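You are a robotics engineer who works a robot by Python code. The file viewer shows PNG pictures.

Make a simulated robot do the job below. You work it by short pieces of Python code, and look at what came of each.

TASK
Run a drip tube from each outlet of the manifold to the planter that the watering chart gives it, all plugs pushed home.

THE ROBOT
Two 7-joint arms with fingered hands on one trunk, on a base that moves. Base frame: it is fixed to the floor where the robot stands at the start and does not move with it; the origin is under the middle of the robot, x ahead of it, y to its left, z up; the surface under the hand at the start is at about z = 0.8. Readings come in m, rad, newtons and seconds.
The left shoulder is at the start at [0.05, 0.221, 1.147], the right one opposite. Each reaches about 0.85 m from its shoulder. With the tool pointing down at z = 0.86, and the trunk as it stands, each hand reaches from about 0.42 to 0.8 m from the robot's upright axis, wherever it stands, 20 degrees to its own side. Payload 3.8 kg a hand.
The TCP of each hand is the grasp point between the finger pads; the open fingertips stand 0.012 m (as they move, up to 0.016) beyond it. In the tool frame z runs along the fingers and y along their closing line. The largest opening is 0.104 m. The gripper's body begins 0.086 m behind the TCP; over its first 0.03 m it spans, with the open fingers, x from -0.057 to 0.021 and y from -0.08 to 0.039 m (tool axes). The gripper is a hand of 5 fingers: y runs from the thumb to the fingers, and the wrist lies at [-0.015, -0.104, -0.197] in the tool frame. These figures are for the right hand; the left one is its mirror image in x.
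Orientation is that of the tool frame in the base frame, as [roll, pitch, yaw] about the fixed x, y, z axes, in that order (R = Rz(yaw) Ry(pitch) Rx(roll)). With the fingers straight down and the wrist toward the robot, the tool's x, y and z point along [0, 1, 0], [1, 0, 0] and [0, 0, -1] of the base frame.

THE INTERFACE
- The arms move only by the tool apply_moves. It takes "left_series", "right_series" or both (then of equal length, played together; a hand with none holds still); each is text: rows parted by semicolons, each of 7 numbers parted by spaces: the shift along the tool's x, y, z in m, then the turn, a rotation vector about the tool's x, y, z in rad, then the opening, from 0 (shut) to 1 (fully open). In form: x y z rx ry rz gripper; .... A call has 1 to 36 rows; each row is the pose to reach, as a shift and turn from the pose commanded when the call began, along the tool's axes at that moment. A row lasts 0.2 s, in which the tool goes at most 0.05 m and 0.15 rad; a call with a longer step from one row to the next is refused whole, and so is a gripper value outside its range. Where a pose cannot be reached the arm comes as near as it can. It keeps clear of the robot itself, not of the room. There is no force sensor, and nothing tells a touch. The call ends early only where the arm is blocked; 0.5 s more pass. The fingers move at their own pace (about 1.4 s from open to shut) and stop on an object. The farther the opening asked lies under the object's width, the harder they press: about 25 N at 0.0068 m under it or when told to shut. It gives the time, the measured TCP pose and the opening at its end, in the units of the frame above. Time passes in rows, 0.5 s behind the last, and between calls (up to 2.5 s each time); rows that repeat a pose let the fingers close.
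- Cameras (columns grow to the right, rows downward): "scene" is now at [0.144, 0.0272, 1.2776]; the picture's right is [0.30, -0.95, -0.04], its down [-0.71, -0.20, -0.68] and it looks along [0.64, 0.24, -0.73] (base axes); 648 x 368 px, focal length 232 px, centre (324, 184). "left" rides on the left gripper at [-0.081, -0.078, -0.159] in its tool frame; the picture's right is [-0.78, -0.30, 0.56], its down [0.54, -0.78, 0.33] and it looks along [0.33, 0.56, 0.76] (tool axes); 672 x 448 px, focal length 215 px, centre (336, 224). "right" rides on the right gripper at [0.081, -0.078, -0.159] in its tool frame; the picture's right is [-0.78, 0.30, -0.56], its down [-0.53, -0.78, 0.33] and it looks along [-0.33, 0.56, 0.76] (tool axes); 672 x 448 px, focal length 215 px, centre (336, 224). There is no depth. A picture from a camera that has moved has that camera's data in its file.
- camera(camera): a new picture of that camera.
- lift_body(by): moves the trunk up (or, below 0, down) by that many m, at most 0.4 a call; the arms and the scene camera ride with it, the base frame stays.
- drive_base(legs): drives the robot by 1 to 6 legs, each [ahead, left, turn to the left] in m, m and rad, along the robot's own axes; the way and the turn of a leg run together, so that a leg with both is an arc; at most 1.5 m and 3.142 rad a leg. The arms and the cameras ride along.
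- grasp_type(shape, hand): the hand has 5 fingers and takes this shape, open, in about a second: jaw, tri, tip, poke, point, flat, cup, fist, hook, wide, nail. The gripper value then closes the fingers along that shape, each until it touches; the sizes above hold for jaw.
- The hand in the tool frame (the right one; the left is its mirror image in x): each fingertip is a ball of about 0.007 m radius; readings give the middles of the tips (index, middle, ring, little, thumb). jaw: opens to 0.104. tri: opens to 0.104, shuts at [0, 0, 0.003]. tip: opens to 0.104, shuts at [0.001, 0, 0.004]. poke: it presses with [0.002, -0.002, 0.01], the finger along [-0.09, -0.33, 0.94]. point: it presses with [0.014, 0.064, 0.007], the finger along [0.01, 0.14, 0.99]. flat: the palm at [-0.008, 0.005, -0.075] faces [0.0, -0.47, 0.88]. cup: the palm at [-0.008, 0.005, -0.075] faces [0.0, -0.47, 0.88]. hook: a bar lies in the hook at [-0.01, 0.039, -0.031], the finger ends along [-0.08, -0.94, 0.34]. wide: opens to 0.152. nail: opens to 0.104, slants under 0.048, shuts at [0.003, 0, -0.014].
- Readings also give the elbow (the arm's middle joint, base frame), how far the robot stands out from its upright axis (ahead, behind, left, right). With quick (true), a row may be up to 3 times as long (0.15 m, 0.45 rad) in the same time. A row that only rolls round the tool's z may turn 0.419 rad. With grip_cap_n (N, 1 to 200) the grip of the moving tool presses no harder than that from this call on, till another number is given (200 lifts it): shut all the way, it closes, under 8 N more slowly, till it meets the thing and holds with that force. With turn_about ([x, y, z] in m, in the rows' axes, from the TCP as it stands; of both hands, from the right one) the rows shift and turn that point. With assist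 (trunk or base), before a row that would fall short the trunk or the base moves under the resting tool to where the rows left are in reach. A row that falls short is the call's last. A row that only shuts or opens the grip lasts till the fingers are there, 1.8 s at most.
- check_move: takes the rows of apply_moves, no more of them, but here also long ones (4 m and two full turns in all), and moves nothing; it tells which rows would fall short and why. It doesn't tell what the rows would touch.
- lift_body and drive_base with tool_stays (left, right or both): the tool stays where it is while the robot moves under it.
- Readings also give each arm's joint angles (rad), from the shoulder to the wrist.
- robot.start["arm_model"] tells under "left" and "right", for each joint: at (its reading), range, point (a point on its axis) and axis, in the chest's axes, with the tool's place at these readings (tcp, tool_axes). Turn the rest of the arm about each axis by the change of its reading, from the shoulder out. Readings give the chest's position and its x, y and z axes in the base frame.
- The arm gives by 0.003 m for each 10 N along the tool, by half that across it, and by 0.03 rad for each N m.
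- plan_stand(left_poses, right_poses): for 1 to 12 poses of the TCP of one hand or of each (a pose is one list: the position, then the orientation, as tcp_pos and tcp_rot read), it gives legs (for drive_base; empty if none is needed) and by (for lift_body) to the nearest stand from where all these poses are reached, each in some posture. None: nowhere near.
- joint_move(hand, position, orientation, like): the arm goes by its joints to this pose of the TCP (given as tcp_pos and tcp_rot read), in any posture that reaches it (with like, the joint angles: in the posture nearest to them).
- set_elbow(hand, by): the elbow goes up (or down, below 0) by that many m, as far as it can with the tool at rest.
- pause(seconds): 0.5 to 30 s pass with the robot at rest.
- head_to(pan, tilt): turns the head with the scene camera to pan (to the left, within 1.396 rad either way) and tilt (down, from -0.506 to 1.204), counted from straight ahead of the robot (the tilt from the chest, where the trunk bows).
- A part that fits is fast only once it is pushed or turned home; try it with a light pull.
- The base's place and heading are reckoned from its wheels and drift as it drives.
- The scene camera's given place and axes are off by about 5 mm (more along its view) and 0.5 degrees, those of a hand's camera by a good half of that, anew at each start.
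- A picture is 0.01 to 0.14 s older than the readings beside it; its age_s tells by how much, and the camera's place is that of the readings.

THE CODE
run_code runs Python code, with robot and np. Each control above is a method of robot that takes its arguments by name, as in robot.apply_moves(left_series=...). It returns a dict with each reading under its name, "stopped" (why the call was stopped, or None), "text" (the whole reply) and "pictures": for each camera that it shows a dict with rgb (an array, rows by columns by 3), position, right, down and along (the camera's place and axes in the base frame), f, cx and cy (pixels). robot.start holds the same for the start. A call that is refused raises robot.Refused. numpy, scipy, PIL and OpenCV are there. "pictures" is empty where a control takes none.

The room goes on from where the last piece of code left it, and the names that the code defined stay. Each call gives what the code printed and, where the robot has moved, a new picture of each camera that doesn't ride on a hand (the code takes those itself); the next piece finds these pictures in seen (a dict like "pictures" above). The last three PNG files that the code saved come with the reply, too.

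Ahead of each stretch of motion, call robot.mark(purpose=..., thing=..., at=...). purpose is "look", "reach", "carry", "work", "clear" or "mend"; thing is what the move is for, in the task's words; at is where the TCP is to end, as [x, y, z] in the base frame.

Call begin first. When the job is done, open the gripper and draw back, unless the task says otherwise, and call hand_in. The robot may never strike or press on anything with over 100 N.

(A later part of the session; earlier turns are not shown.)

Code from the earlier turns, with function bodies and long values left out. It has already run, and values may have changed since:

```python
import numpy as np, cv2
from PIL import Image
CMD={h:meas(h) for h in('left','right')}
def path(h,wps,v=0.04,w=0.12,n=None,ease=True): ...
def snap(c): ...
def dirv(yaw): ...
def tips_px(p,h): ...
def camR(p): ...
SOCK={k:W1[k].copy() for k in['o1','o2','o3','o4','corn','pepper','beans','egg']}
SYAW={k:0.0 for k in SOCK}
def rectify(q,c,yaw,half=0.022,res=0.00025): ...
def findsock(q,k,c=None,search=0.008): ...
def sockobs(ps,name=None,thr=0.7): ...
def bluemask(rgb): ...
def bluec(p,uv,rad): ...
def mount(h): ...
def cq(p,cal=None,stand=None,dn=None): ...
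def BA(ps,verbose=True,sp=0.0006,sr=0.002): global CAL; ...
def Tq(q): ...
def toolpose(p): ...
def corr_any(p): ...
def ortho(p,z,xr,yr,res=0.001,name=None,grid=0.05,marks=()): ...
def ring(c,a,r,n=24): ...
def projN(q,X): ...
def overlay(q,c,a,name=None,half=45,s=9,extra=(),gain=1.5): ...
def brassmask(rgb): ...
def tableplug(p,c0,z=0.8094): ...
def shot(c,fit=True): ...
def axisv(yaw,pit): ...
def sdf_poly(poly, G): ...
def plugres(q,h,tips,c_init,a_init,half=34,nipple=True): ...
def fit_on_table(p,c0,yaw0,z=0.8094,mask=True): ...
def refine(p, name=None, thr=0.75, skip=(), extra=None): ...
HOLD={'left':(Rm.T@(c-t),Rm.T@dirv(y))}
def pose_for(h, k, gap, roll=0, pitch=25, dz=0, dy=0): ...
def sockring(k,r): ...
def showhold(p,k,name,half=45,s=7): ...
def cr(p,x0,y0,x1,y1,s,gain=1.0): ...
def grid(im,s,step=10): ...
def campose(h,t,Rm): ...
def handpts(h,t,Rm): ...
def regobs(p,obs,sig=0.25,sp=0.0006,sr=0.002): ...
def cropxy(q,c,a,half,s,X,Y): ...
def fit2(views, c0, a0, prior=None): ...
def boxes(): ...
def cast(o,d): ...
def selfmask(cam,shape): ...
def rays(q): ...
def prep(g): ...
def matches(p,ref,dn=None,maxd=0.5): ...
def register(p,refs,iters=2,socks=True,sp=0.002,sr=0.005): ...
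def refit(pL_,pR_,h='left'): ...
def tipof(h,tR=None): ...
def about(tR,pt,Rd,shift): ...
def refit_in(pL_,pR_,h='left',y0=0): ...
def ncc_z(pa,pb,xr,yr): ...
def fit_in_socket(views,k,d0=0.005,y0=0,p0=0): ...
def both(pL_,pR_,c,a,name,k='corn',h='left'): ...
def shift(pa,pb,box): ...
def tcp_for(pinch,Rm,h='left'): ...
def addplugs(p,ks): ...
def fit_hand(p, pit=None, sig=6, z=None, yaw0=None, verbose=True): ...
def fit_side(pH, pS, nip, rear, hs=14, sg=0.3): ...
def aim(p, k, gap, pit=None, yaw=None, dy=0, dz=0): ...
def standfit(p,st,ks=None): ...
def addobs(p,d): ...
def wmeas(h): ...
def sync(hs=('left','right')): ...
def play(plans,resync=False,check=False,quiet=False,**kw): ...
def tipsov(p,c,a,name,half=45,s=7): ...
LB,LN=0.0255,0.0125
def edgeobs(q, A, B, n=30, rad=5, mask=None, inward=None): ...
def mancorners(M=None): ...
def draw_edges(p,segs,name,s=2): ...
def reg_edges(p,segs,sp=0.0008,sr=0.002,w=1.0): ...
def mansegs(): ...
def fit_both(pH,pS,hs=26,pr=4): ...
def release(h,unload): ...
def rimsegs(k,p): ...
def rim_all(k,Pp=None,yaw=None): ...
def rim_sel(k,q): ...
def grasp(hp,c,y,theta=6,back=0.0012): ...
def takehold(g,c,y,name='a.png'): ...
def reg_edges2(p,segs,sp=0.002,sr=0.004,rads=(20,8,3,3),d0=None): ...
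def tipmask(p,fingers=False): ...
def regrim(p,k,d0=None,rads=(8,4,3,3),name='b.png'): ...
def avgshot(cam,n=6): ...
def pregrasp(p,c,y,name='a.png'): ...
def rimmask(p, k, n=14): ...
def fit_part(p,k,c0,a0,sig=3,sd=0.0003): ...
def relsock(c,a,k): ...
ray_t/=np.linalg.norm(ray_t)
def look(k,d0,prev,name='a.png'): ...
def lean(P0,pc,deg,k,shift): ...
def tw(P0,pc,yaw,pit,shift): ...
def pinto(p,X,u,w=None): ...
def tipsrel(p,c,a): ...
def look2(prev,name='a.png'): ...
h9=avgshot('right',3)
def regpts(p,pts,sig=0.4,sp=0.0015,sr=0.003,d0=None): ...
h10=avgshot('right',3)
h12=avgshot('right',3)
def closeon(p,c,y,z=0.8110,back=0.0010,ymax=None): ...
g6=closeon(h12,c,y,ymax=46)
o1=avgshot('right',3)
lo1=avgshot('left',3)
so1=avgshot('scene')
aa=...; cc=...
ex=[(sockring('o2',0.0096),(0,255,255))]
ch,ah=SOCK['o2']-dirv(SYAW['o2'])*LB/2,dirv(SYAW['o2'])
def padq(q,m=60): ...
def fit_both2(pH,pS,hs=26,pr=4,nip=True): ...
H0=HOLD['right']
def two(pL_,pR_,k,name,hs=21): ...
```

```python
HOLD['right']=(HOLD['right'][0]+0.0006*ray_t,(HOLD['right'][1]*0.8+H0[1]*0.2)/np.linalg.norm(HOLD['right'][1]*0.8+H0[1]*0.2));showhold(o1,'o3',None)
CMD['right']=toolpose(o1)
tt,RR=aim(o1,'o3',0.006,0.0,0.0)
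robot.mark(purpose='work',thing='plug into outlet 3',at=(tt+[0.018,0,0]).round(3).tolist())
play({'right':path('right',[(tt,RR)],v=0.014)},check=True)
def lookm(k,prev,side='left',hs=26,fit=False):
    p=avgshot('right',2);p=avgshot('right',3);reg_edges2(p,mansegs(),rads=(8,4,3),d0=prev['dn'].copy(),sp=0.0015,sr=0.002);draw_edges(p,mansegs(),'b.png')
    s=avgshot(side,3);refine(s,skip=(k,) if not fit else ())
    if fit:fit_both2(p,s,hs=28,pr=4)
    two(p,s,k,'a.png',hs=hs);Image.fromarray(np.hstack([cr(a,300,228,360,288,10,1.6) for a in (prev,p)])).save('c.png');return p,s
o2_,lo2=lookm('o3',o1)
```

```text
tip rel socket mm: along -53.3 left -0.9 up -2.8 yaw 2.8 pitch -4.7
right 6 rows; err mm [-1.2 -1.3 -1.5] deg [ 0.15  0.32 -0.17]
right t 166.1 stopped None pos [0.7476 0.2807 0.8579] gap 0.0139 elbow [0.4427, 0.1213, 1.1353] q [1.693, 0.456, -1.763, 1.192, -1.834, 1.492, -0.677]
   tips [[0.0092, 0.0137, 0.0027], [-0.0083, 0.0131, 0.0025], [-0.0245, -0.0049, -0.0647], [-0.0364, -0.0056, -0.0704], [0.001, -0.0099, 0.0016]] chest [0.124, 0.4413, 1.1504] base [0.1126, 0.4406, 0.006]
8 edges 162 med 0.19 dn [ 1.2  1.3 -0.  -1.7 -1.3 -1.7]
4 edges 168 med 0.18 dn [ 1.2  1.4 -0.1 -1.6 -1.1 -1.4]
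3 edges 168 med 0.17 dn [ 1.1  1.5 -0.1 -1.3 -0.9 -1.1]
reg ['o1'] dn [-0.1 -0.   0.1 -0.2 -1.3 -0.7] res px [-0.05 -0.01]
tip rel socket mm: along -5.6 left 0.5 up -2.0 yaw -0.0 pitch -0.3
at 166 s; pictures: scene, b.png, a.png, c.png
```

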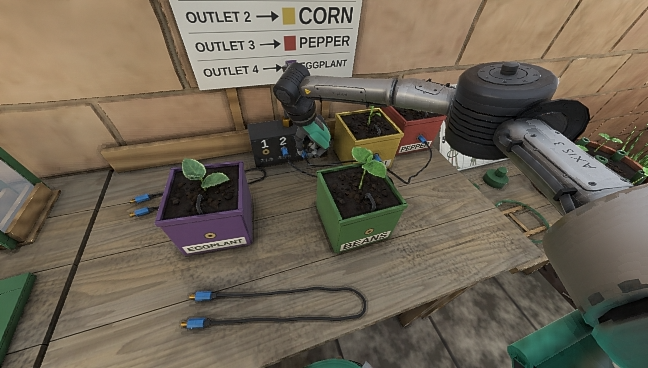

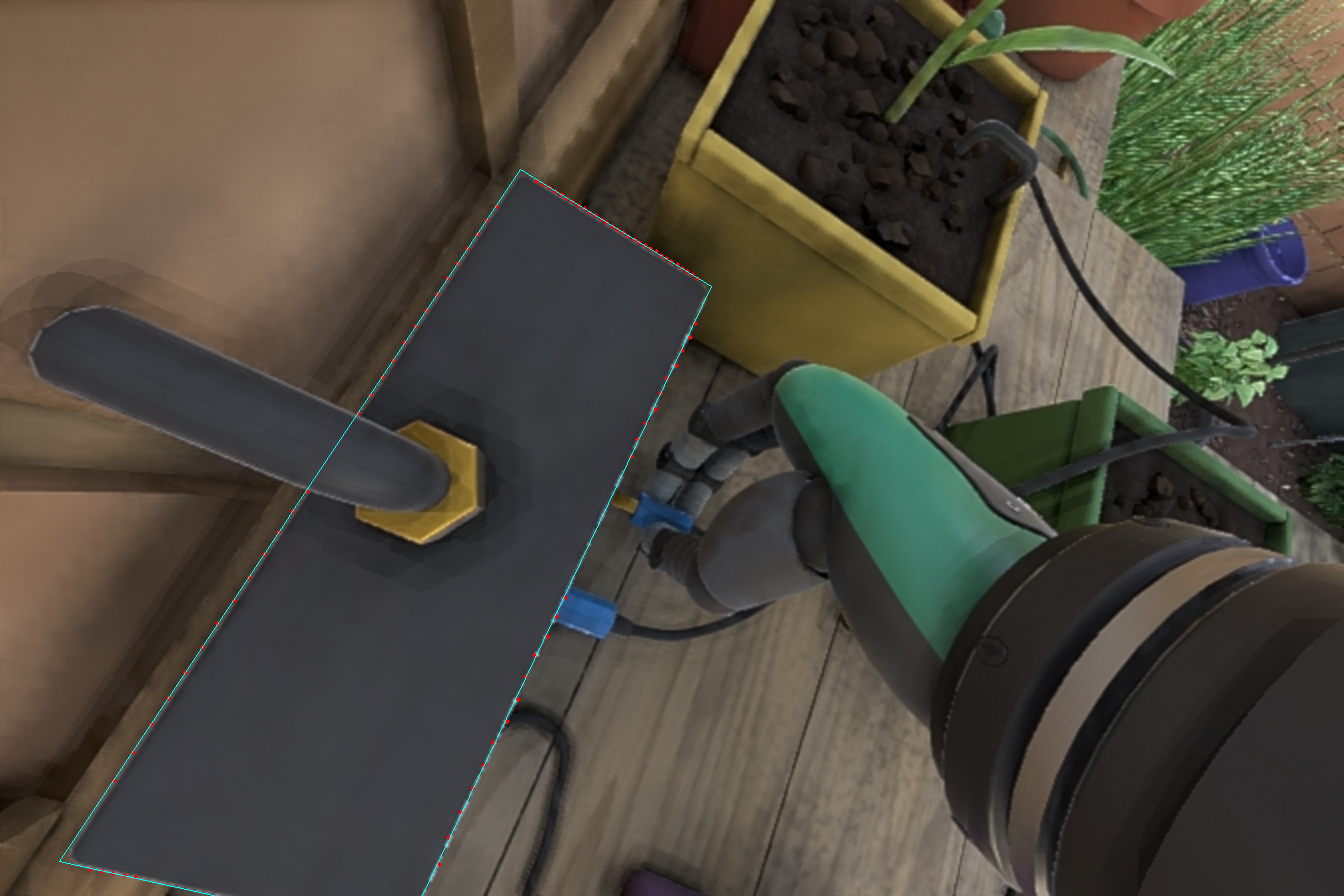

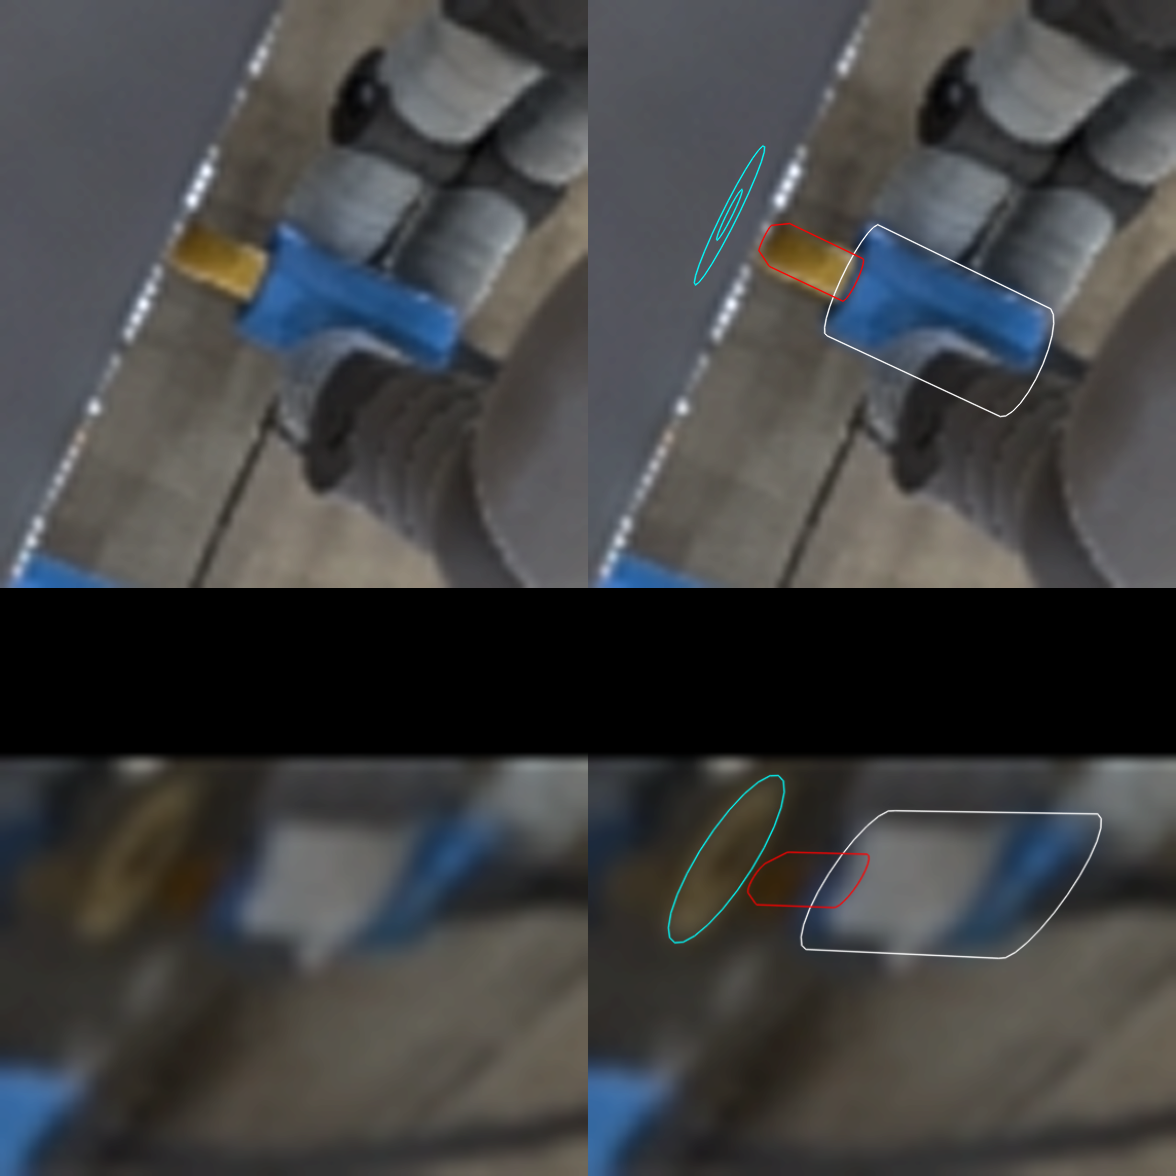

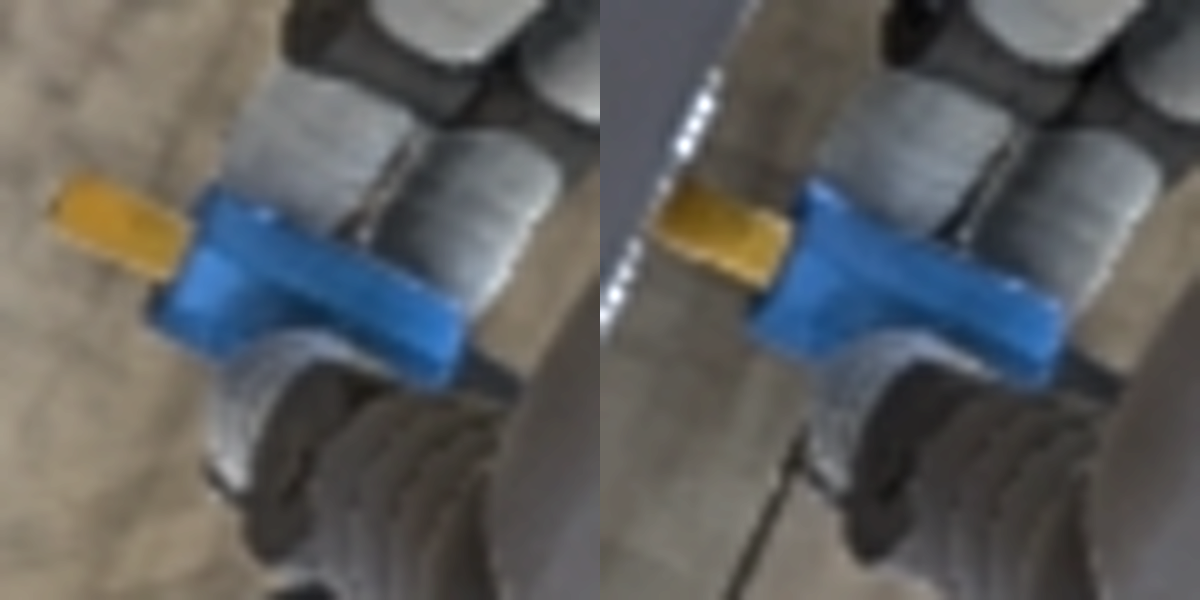

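```python
CMD['right']=toolpose(o2_);t,Rm=CMD['right'];n=dirv(0);cor=np.array([0,-0.0008,0.0022])
play({'right':[(t+cor*s+n*d,Rm,0.0) for d,s in ((0.001,0.6),(0.003,1))]})
o3_,lo3=lookm('o3',o2_)
```

```text
right 2 rows; err mm [ 1.8 -1.6  0.2] deg [ 0.01  0.07 -0.14]
right t 166.7 stopped None pos [0.754  0.2801 0.86  ] gap 0.0139 elbow [0.4422, 0.1244, 1.1373] q [1.696, 0.449, -1.759, 1.169, -1.833, 1.492, -0.693]
   tips [[0.0092, 0.0137, 0.0027], [-0.0083, 0.0131, 0.0025], [-0.0245, -0.0049, -0.0647], [-0.0364, -0.0056, -0.0704], [0.001, -0.0099, 0.0016]] chest [0.124, 0.4412, 1.1504] base [0.1126, 0.4406, 0.006]
8 edges 166 med 0.17 dn [ 1.1  0.5  0.2 -0.5 -1.  -1.8]
4 edges 163 med 0.15 dn [ 1.1  0.6  0.2 -0.5 -0.8 -1.4]
3 edges 163 med 0.15 dn [ 1.1  0.6  0.2 -0.5 -0.8 -1.4]
reg ['o1'] dn [-0.1 -0.   0.1 -0.2 -1.1 -0.6] res px [-0.04 -0.01]
tip rel socket mm: along -1.6 left -1.0 up 0.7 yaw -0.1 pitch -0.2
at 167 s; pictures: scene, b.png, a.png, c.png
```

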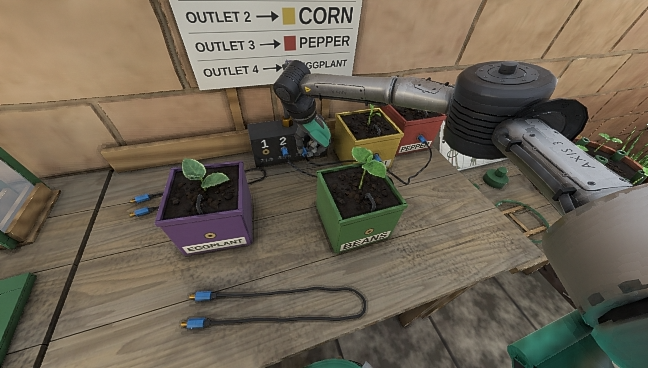

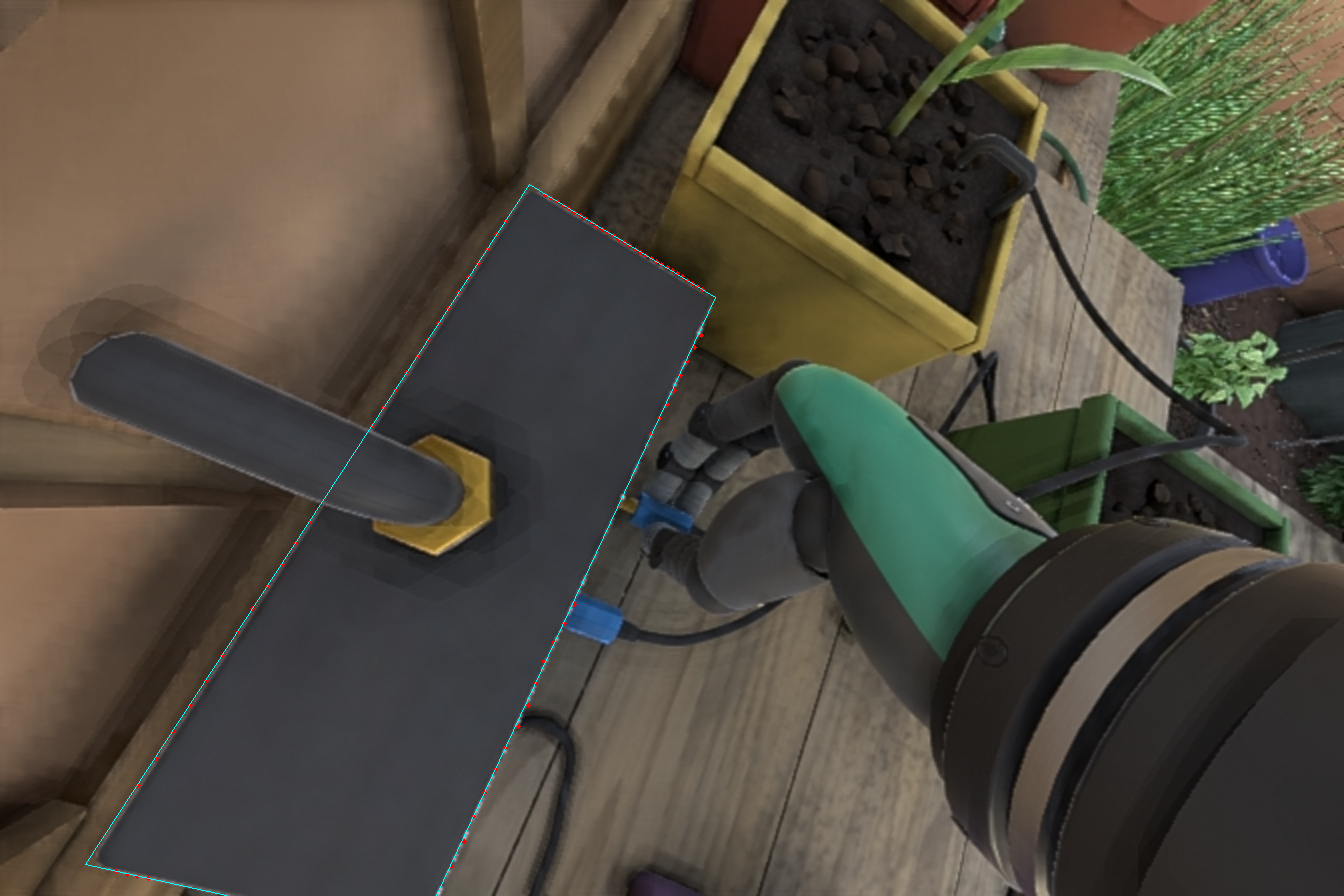

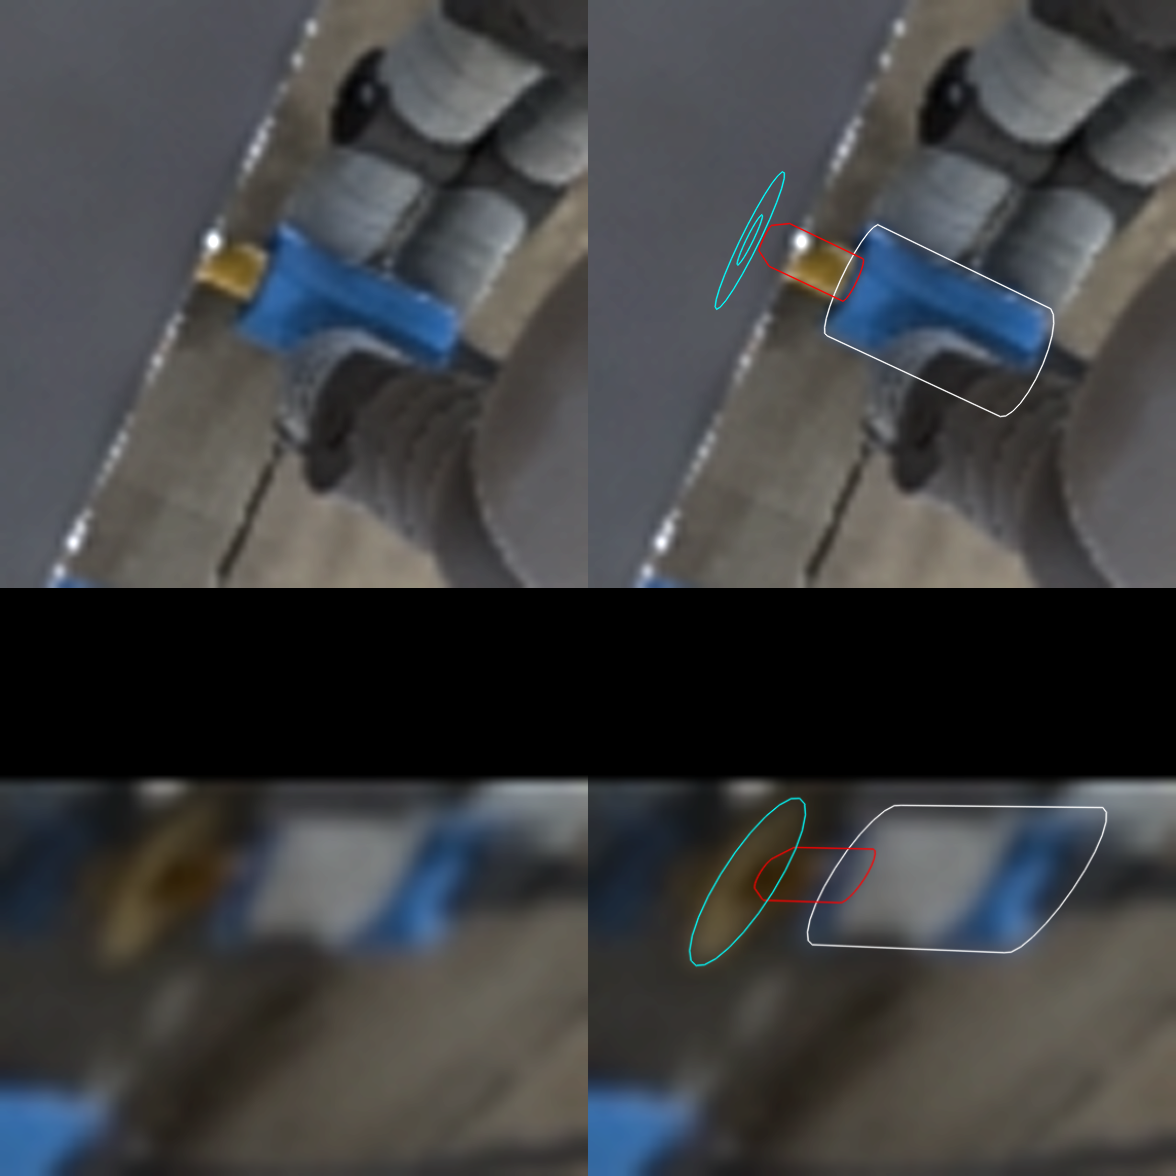

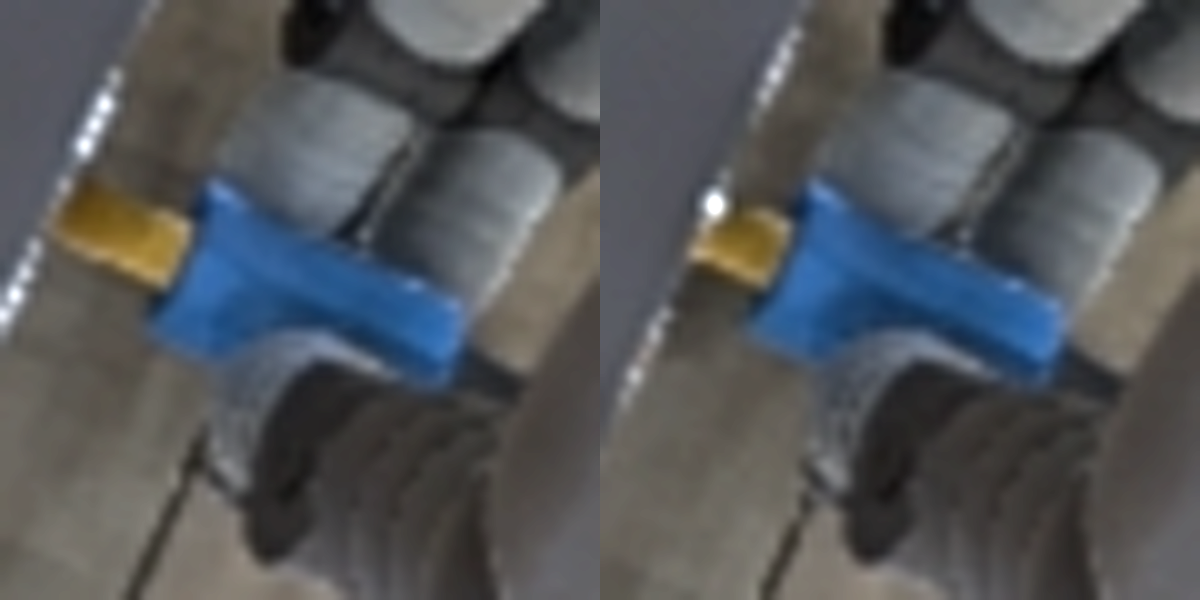

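```python
CMD['right']=toolpose(o3_);t,Rm=CMD['right'];cor=np.array([0,0.0004,-0.0003])
play({'right':[(t+cor+n*d,Rm,0.0) for d in (0.0015,0.004,0.007)]})
o4_,lo4=lookm('o3',o3_)
```

```text
right 3 rows; err mm [-2.5 -0.6  0.7] deg [-0.06  0.04 -0.19]
right t 167.7 stopped None pos [0.7577 0.2808 0.8606] gap 0.0135 elbow [0.4443, 0.129, 1.1326] q [1.693, 0.428, -1.758, 1.131, -1.831, 1.491, -0.71]
   tips [[0.0092, 0.0137, 0.0027], [-0.0083, 0.0131, 0.0025], [-0.0243, -0.0041, -0.0642], [-0.0364, -0.0056, -0.0704], [0.001, -0.0099, 0.0016]] chest [0.1233, 0.441, 1.1504] base [0.1126, 0.4406, 0.006]
8 edges 148 med 0.12 dn [ 0.5  2.4 -0.8 -0.7 -1.  -2.2]
4 edges 157 med 0.14 dn [ 0.5  2.2 -0.5 -0.6 -0.8 -2.1]
3 edges 155 med 0.16 dn [ 0.5  2.2 -0.5 -0.8 -0.9 -2.3]
reg ['o1'] dn [-0.2 -0.   0.1 -0.2 -1.4 -0.8] res px [-0.05 -0.01]
tip rel socket mm: along 2.9 left -0.4 up 1.0 yaw -0.1 pitch -0.2
at 168 s; pictures: scene, b.png, a.png, c.png
```

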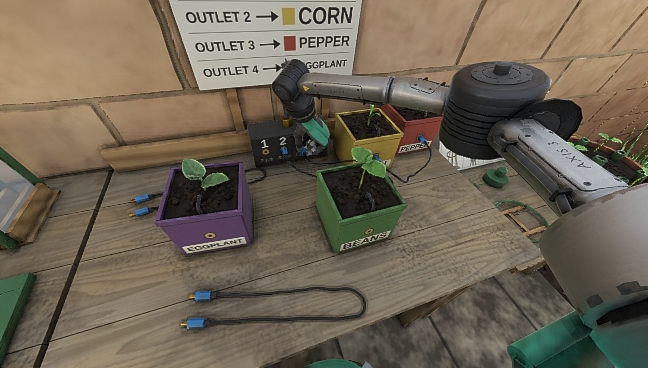

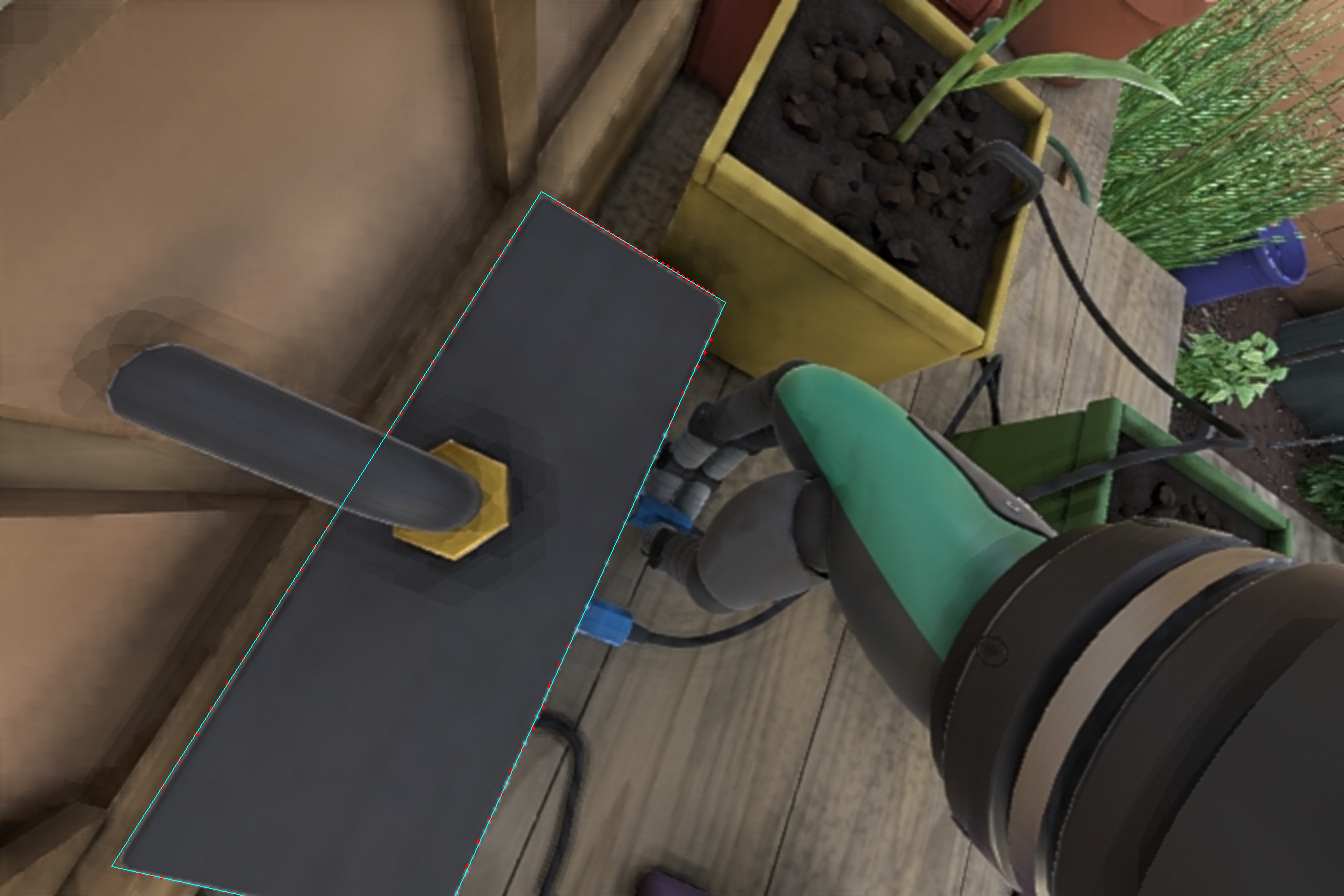

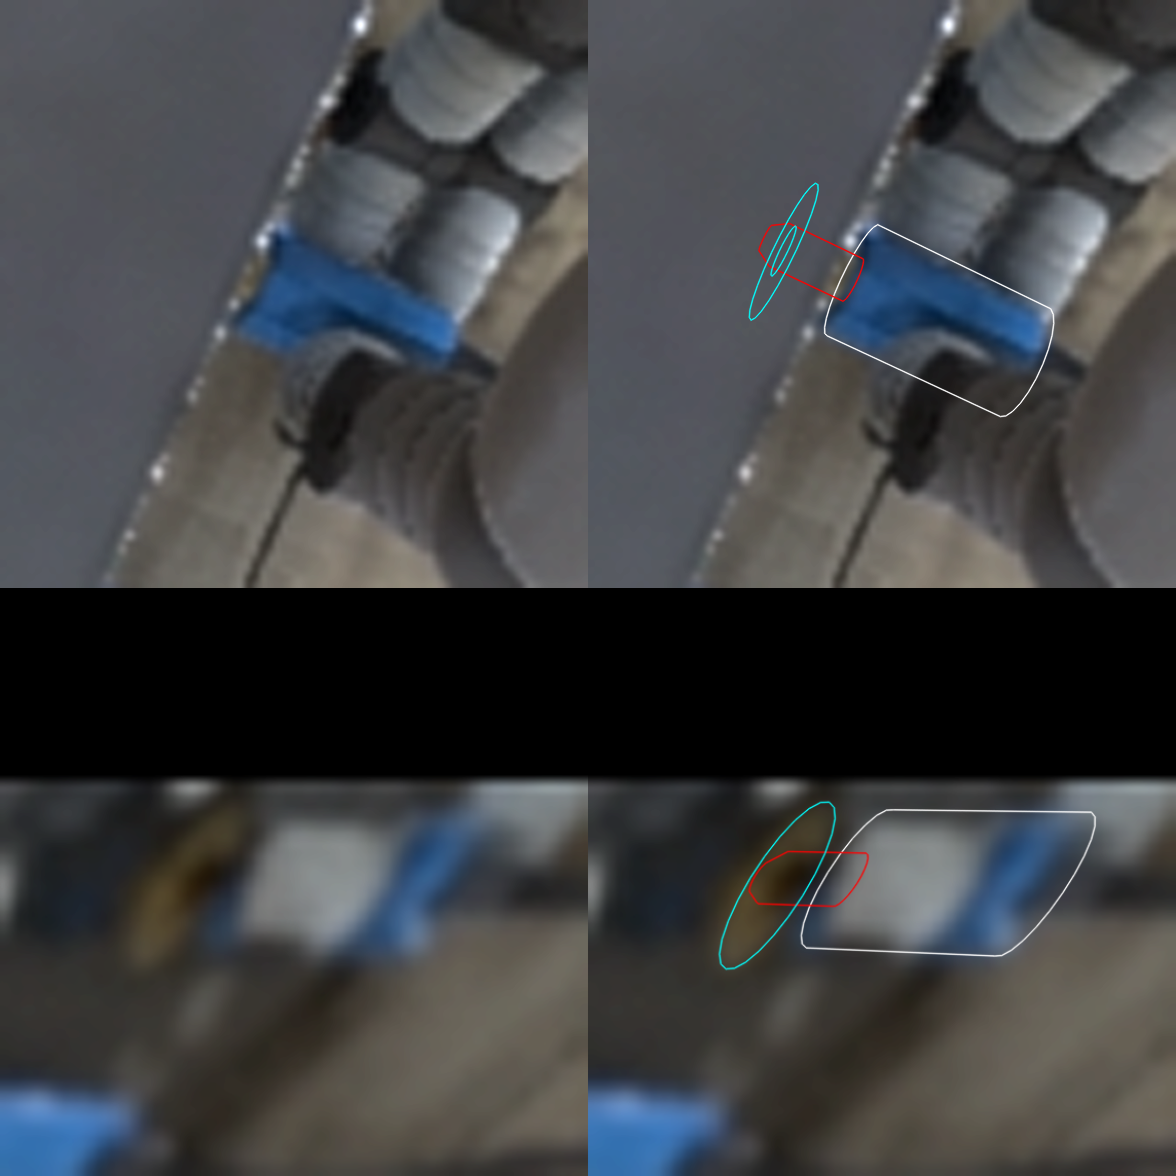

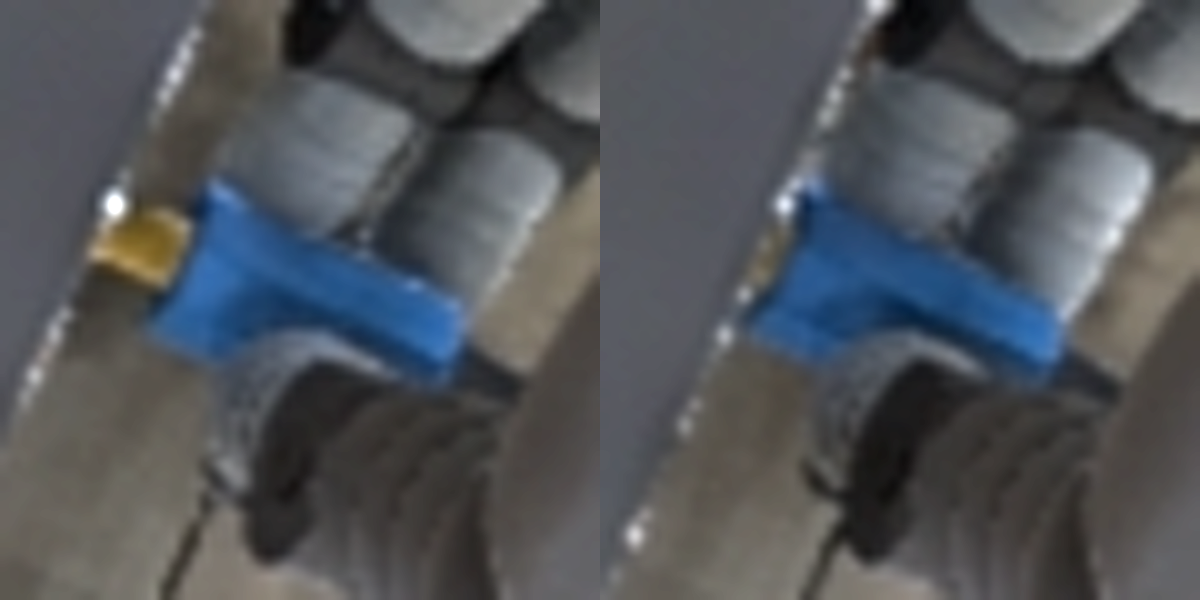

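```python
CMD['right']=toolpose(o4_);t,Rm=CMD['right'];cor=np.array([0,0.0003,-0.0007])
play({'right':[(t+cor+n*d,Rm,0.0) for d in (0.0025,0.0055,0.0085,0.0115)]})
o5_,lo5=lookm('o3',o4_)
```

```text
right 4 rows; err mm [-2.3 -1.6 -1.1] deg [-0.05  0.3  -0.2 ]
right t 169.0 stopped None pos [0.767  0.2803 0.8587] gap 0.0135 elbow [0.4492, 0.1393, 1.1336] q [1.686, 0.391, -1.756, 1.058, -1.826, 1.485, -0.747]
   tips [[0.0089, 0.0115, 0.0032], [-0.0083, 0.0131, 0.0025], [-0.0243, -0.0041, -0.0642], [-0.0364, -0.0056, -0.0704], [0.0, -0.01, 0.0006]] chest [0.1247, 0.4423, 1.151] base [0.1126, 0.4406, 0.006]
8 edges 142 med 0.13 dn [ 1.3  0.2 -0.1  0.1 -0.7 -4.2]
4 edges 140 med 0.13 dn [ 1.3  0.3 -0.4 -0.3 -0.7 -4.5]
3 edges 140 med 0.14 dn [ 1.3  0.3 -0.4 -0.2 -0.7 -4.6]
reg ['o1'] dn [-0.   0.1  0.1 -1.3 -0.8  0.4] res px [-0.01  0.04]
tip rel socket mm: along 11.7 left -0.6 up 1.0 yaw -0.1 pitch -0.5
at 169 s; pictures: scene, b.png, a.png, c.png
```

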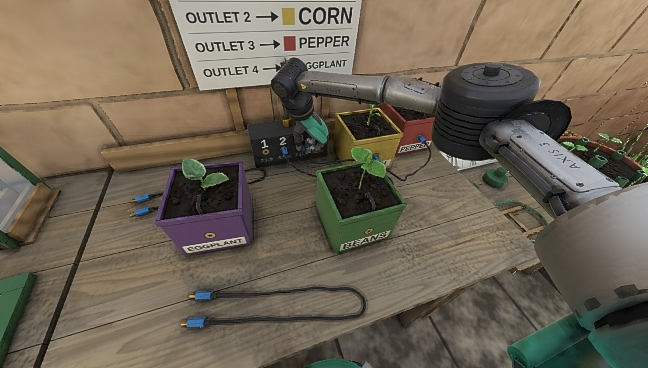

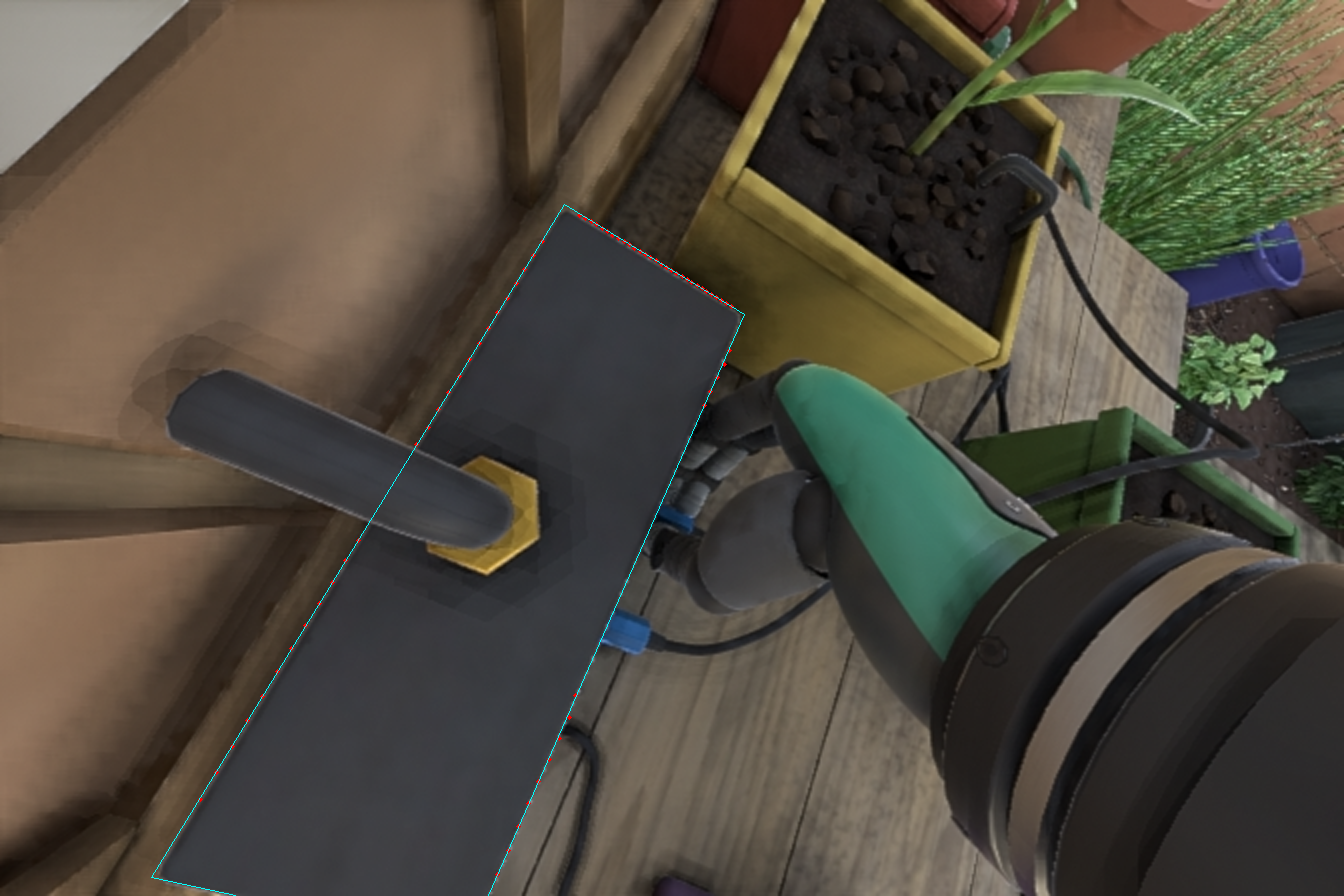

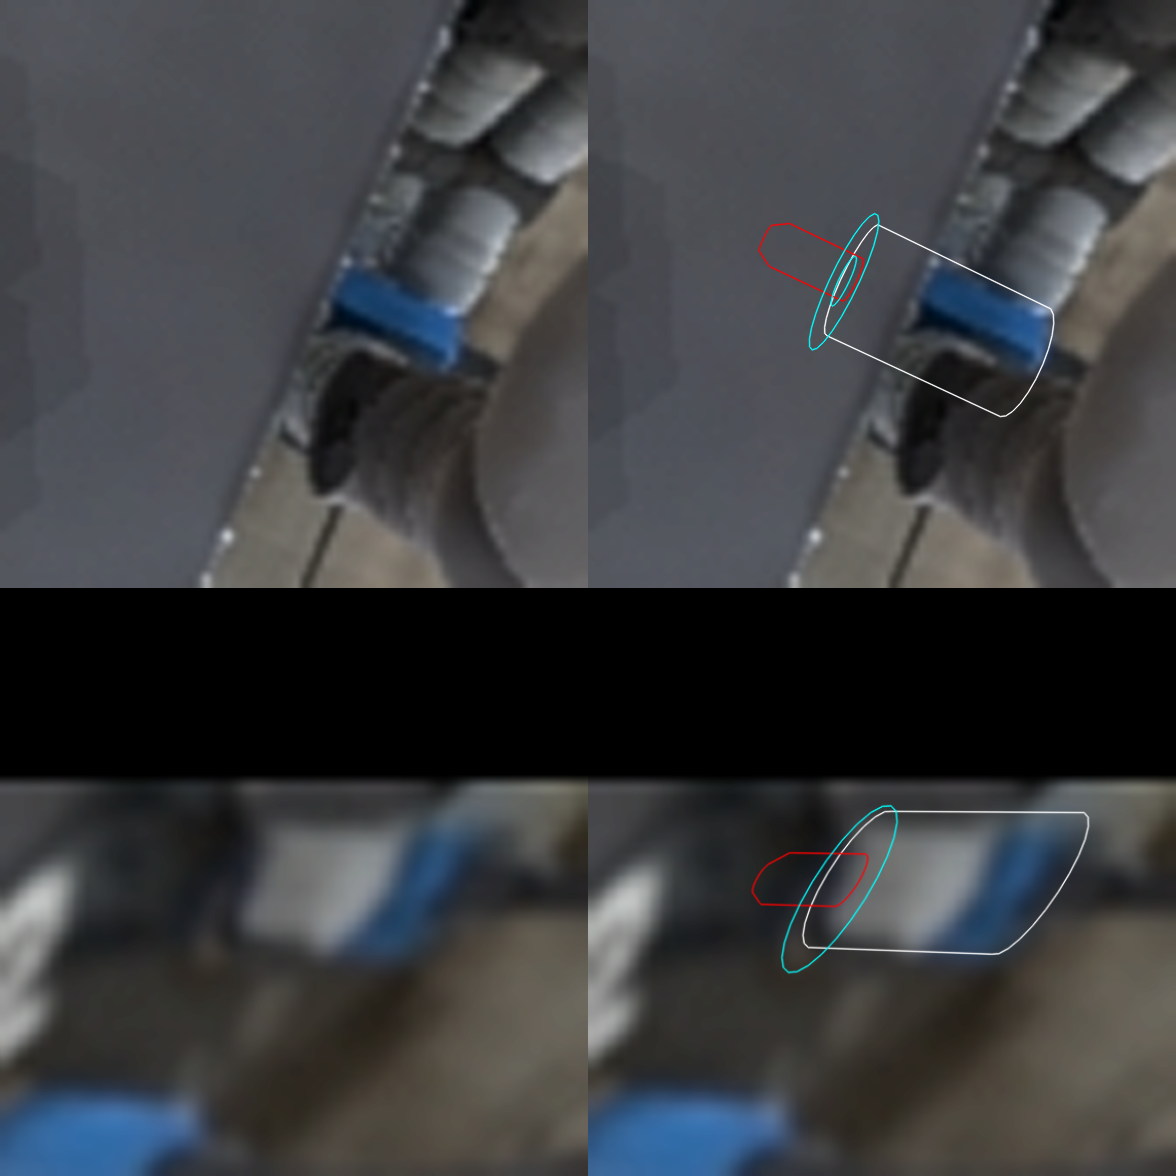

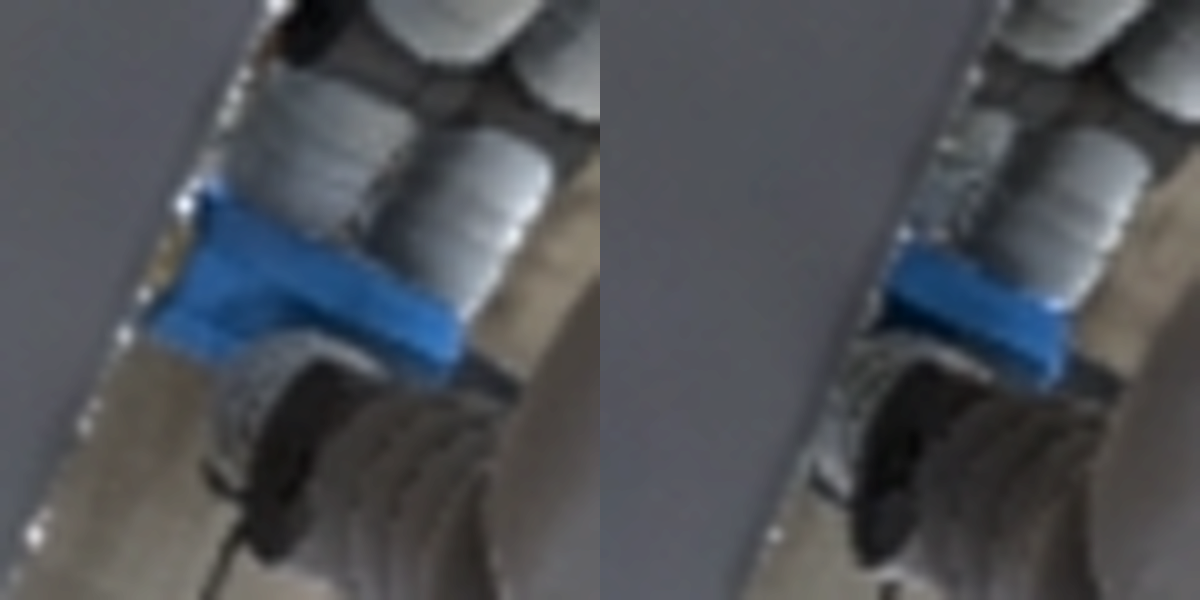

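```python
import inspect
robot.mark(purpose="work",thing="plug of the pepper tube in outlet 3",at=[0.7688,0.2768,0.8598])
t,Rm=CMD['right']
play({'right':[(t+[0.0025,0,0],Rm,0.0)]*2})
o6_,lo6=lookm('o3',o5_)
print(toolpose(o5_)[0],toolpose(o6_)[0])
```

```text
right 2 rows; err mm [-3.9 -1.6  0.9] deg [-0.04  0.36 -0.26]
right t 169.5 stopped None pos [0.7679 0.2803 0.8607] gap 0.0135 elbow [0.4459, 0.1431, 1.1312] q [1.684, 0.382, -1.754, 1.038, -1.822, 1.485, -0.756]
   tips [[0.0081, 0.0125, 0.0033], [-0.0083, 0.0131, 0.0025], [-0.0243, -0.0041, -0.0642], [-0.0364, -0.0056, -0.0704], [0.0, -0.01, 0.0006]] chest [0.1235, 0.4415, 1.1492] base [0.1125, 0.4406, 0.006]
8 edges 136 med 0.12 dn [ 1.3  0.8 -1.1 -0.5 -0.9 -3.1]
4 edges 139 med 0.13 dn [ 1.3  0.7 -1.1 -0.8 -1.  -3.7]
3 edges 139 med 0.13 dn [ 1.3  0.7 -1.1 -0.8 -1.  -3.7]
reg ['o1'] dn [ 0.   0.2  0.2 -2.8 -0.7  1. ] res px [0.   0.08]
tip rel socket mm: along 12.6 left -0.5 up 1.0 yaw -0.2 pitch -0.6
[0.76354634 0.27631624 0.86061218] [0.76442127 0.27639807 0.86065406]
at 170 s; pictures: scene, b.png, a.png, c.png
```

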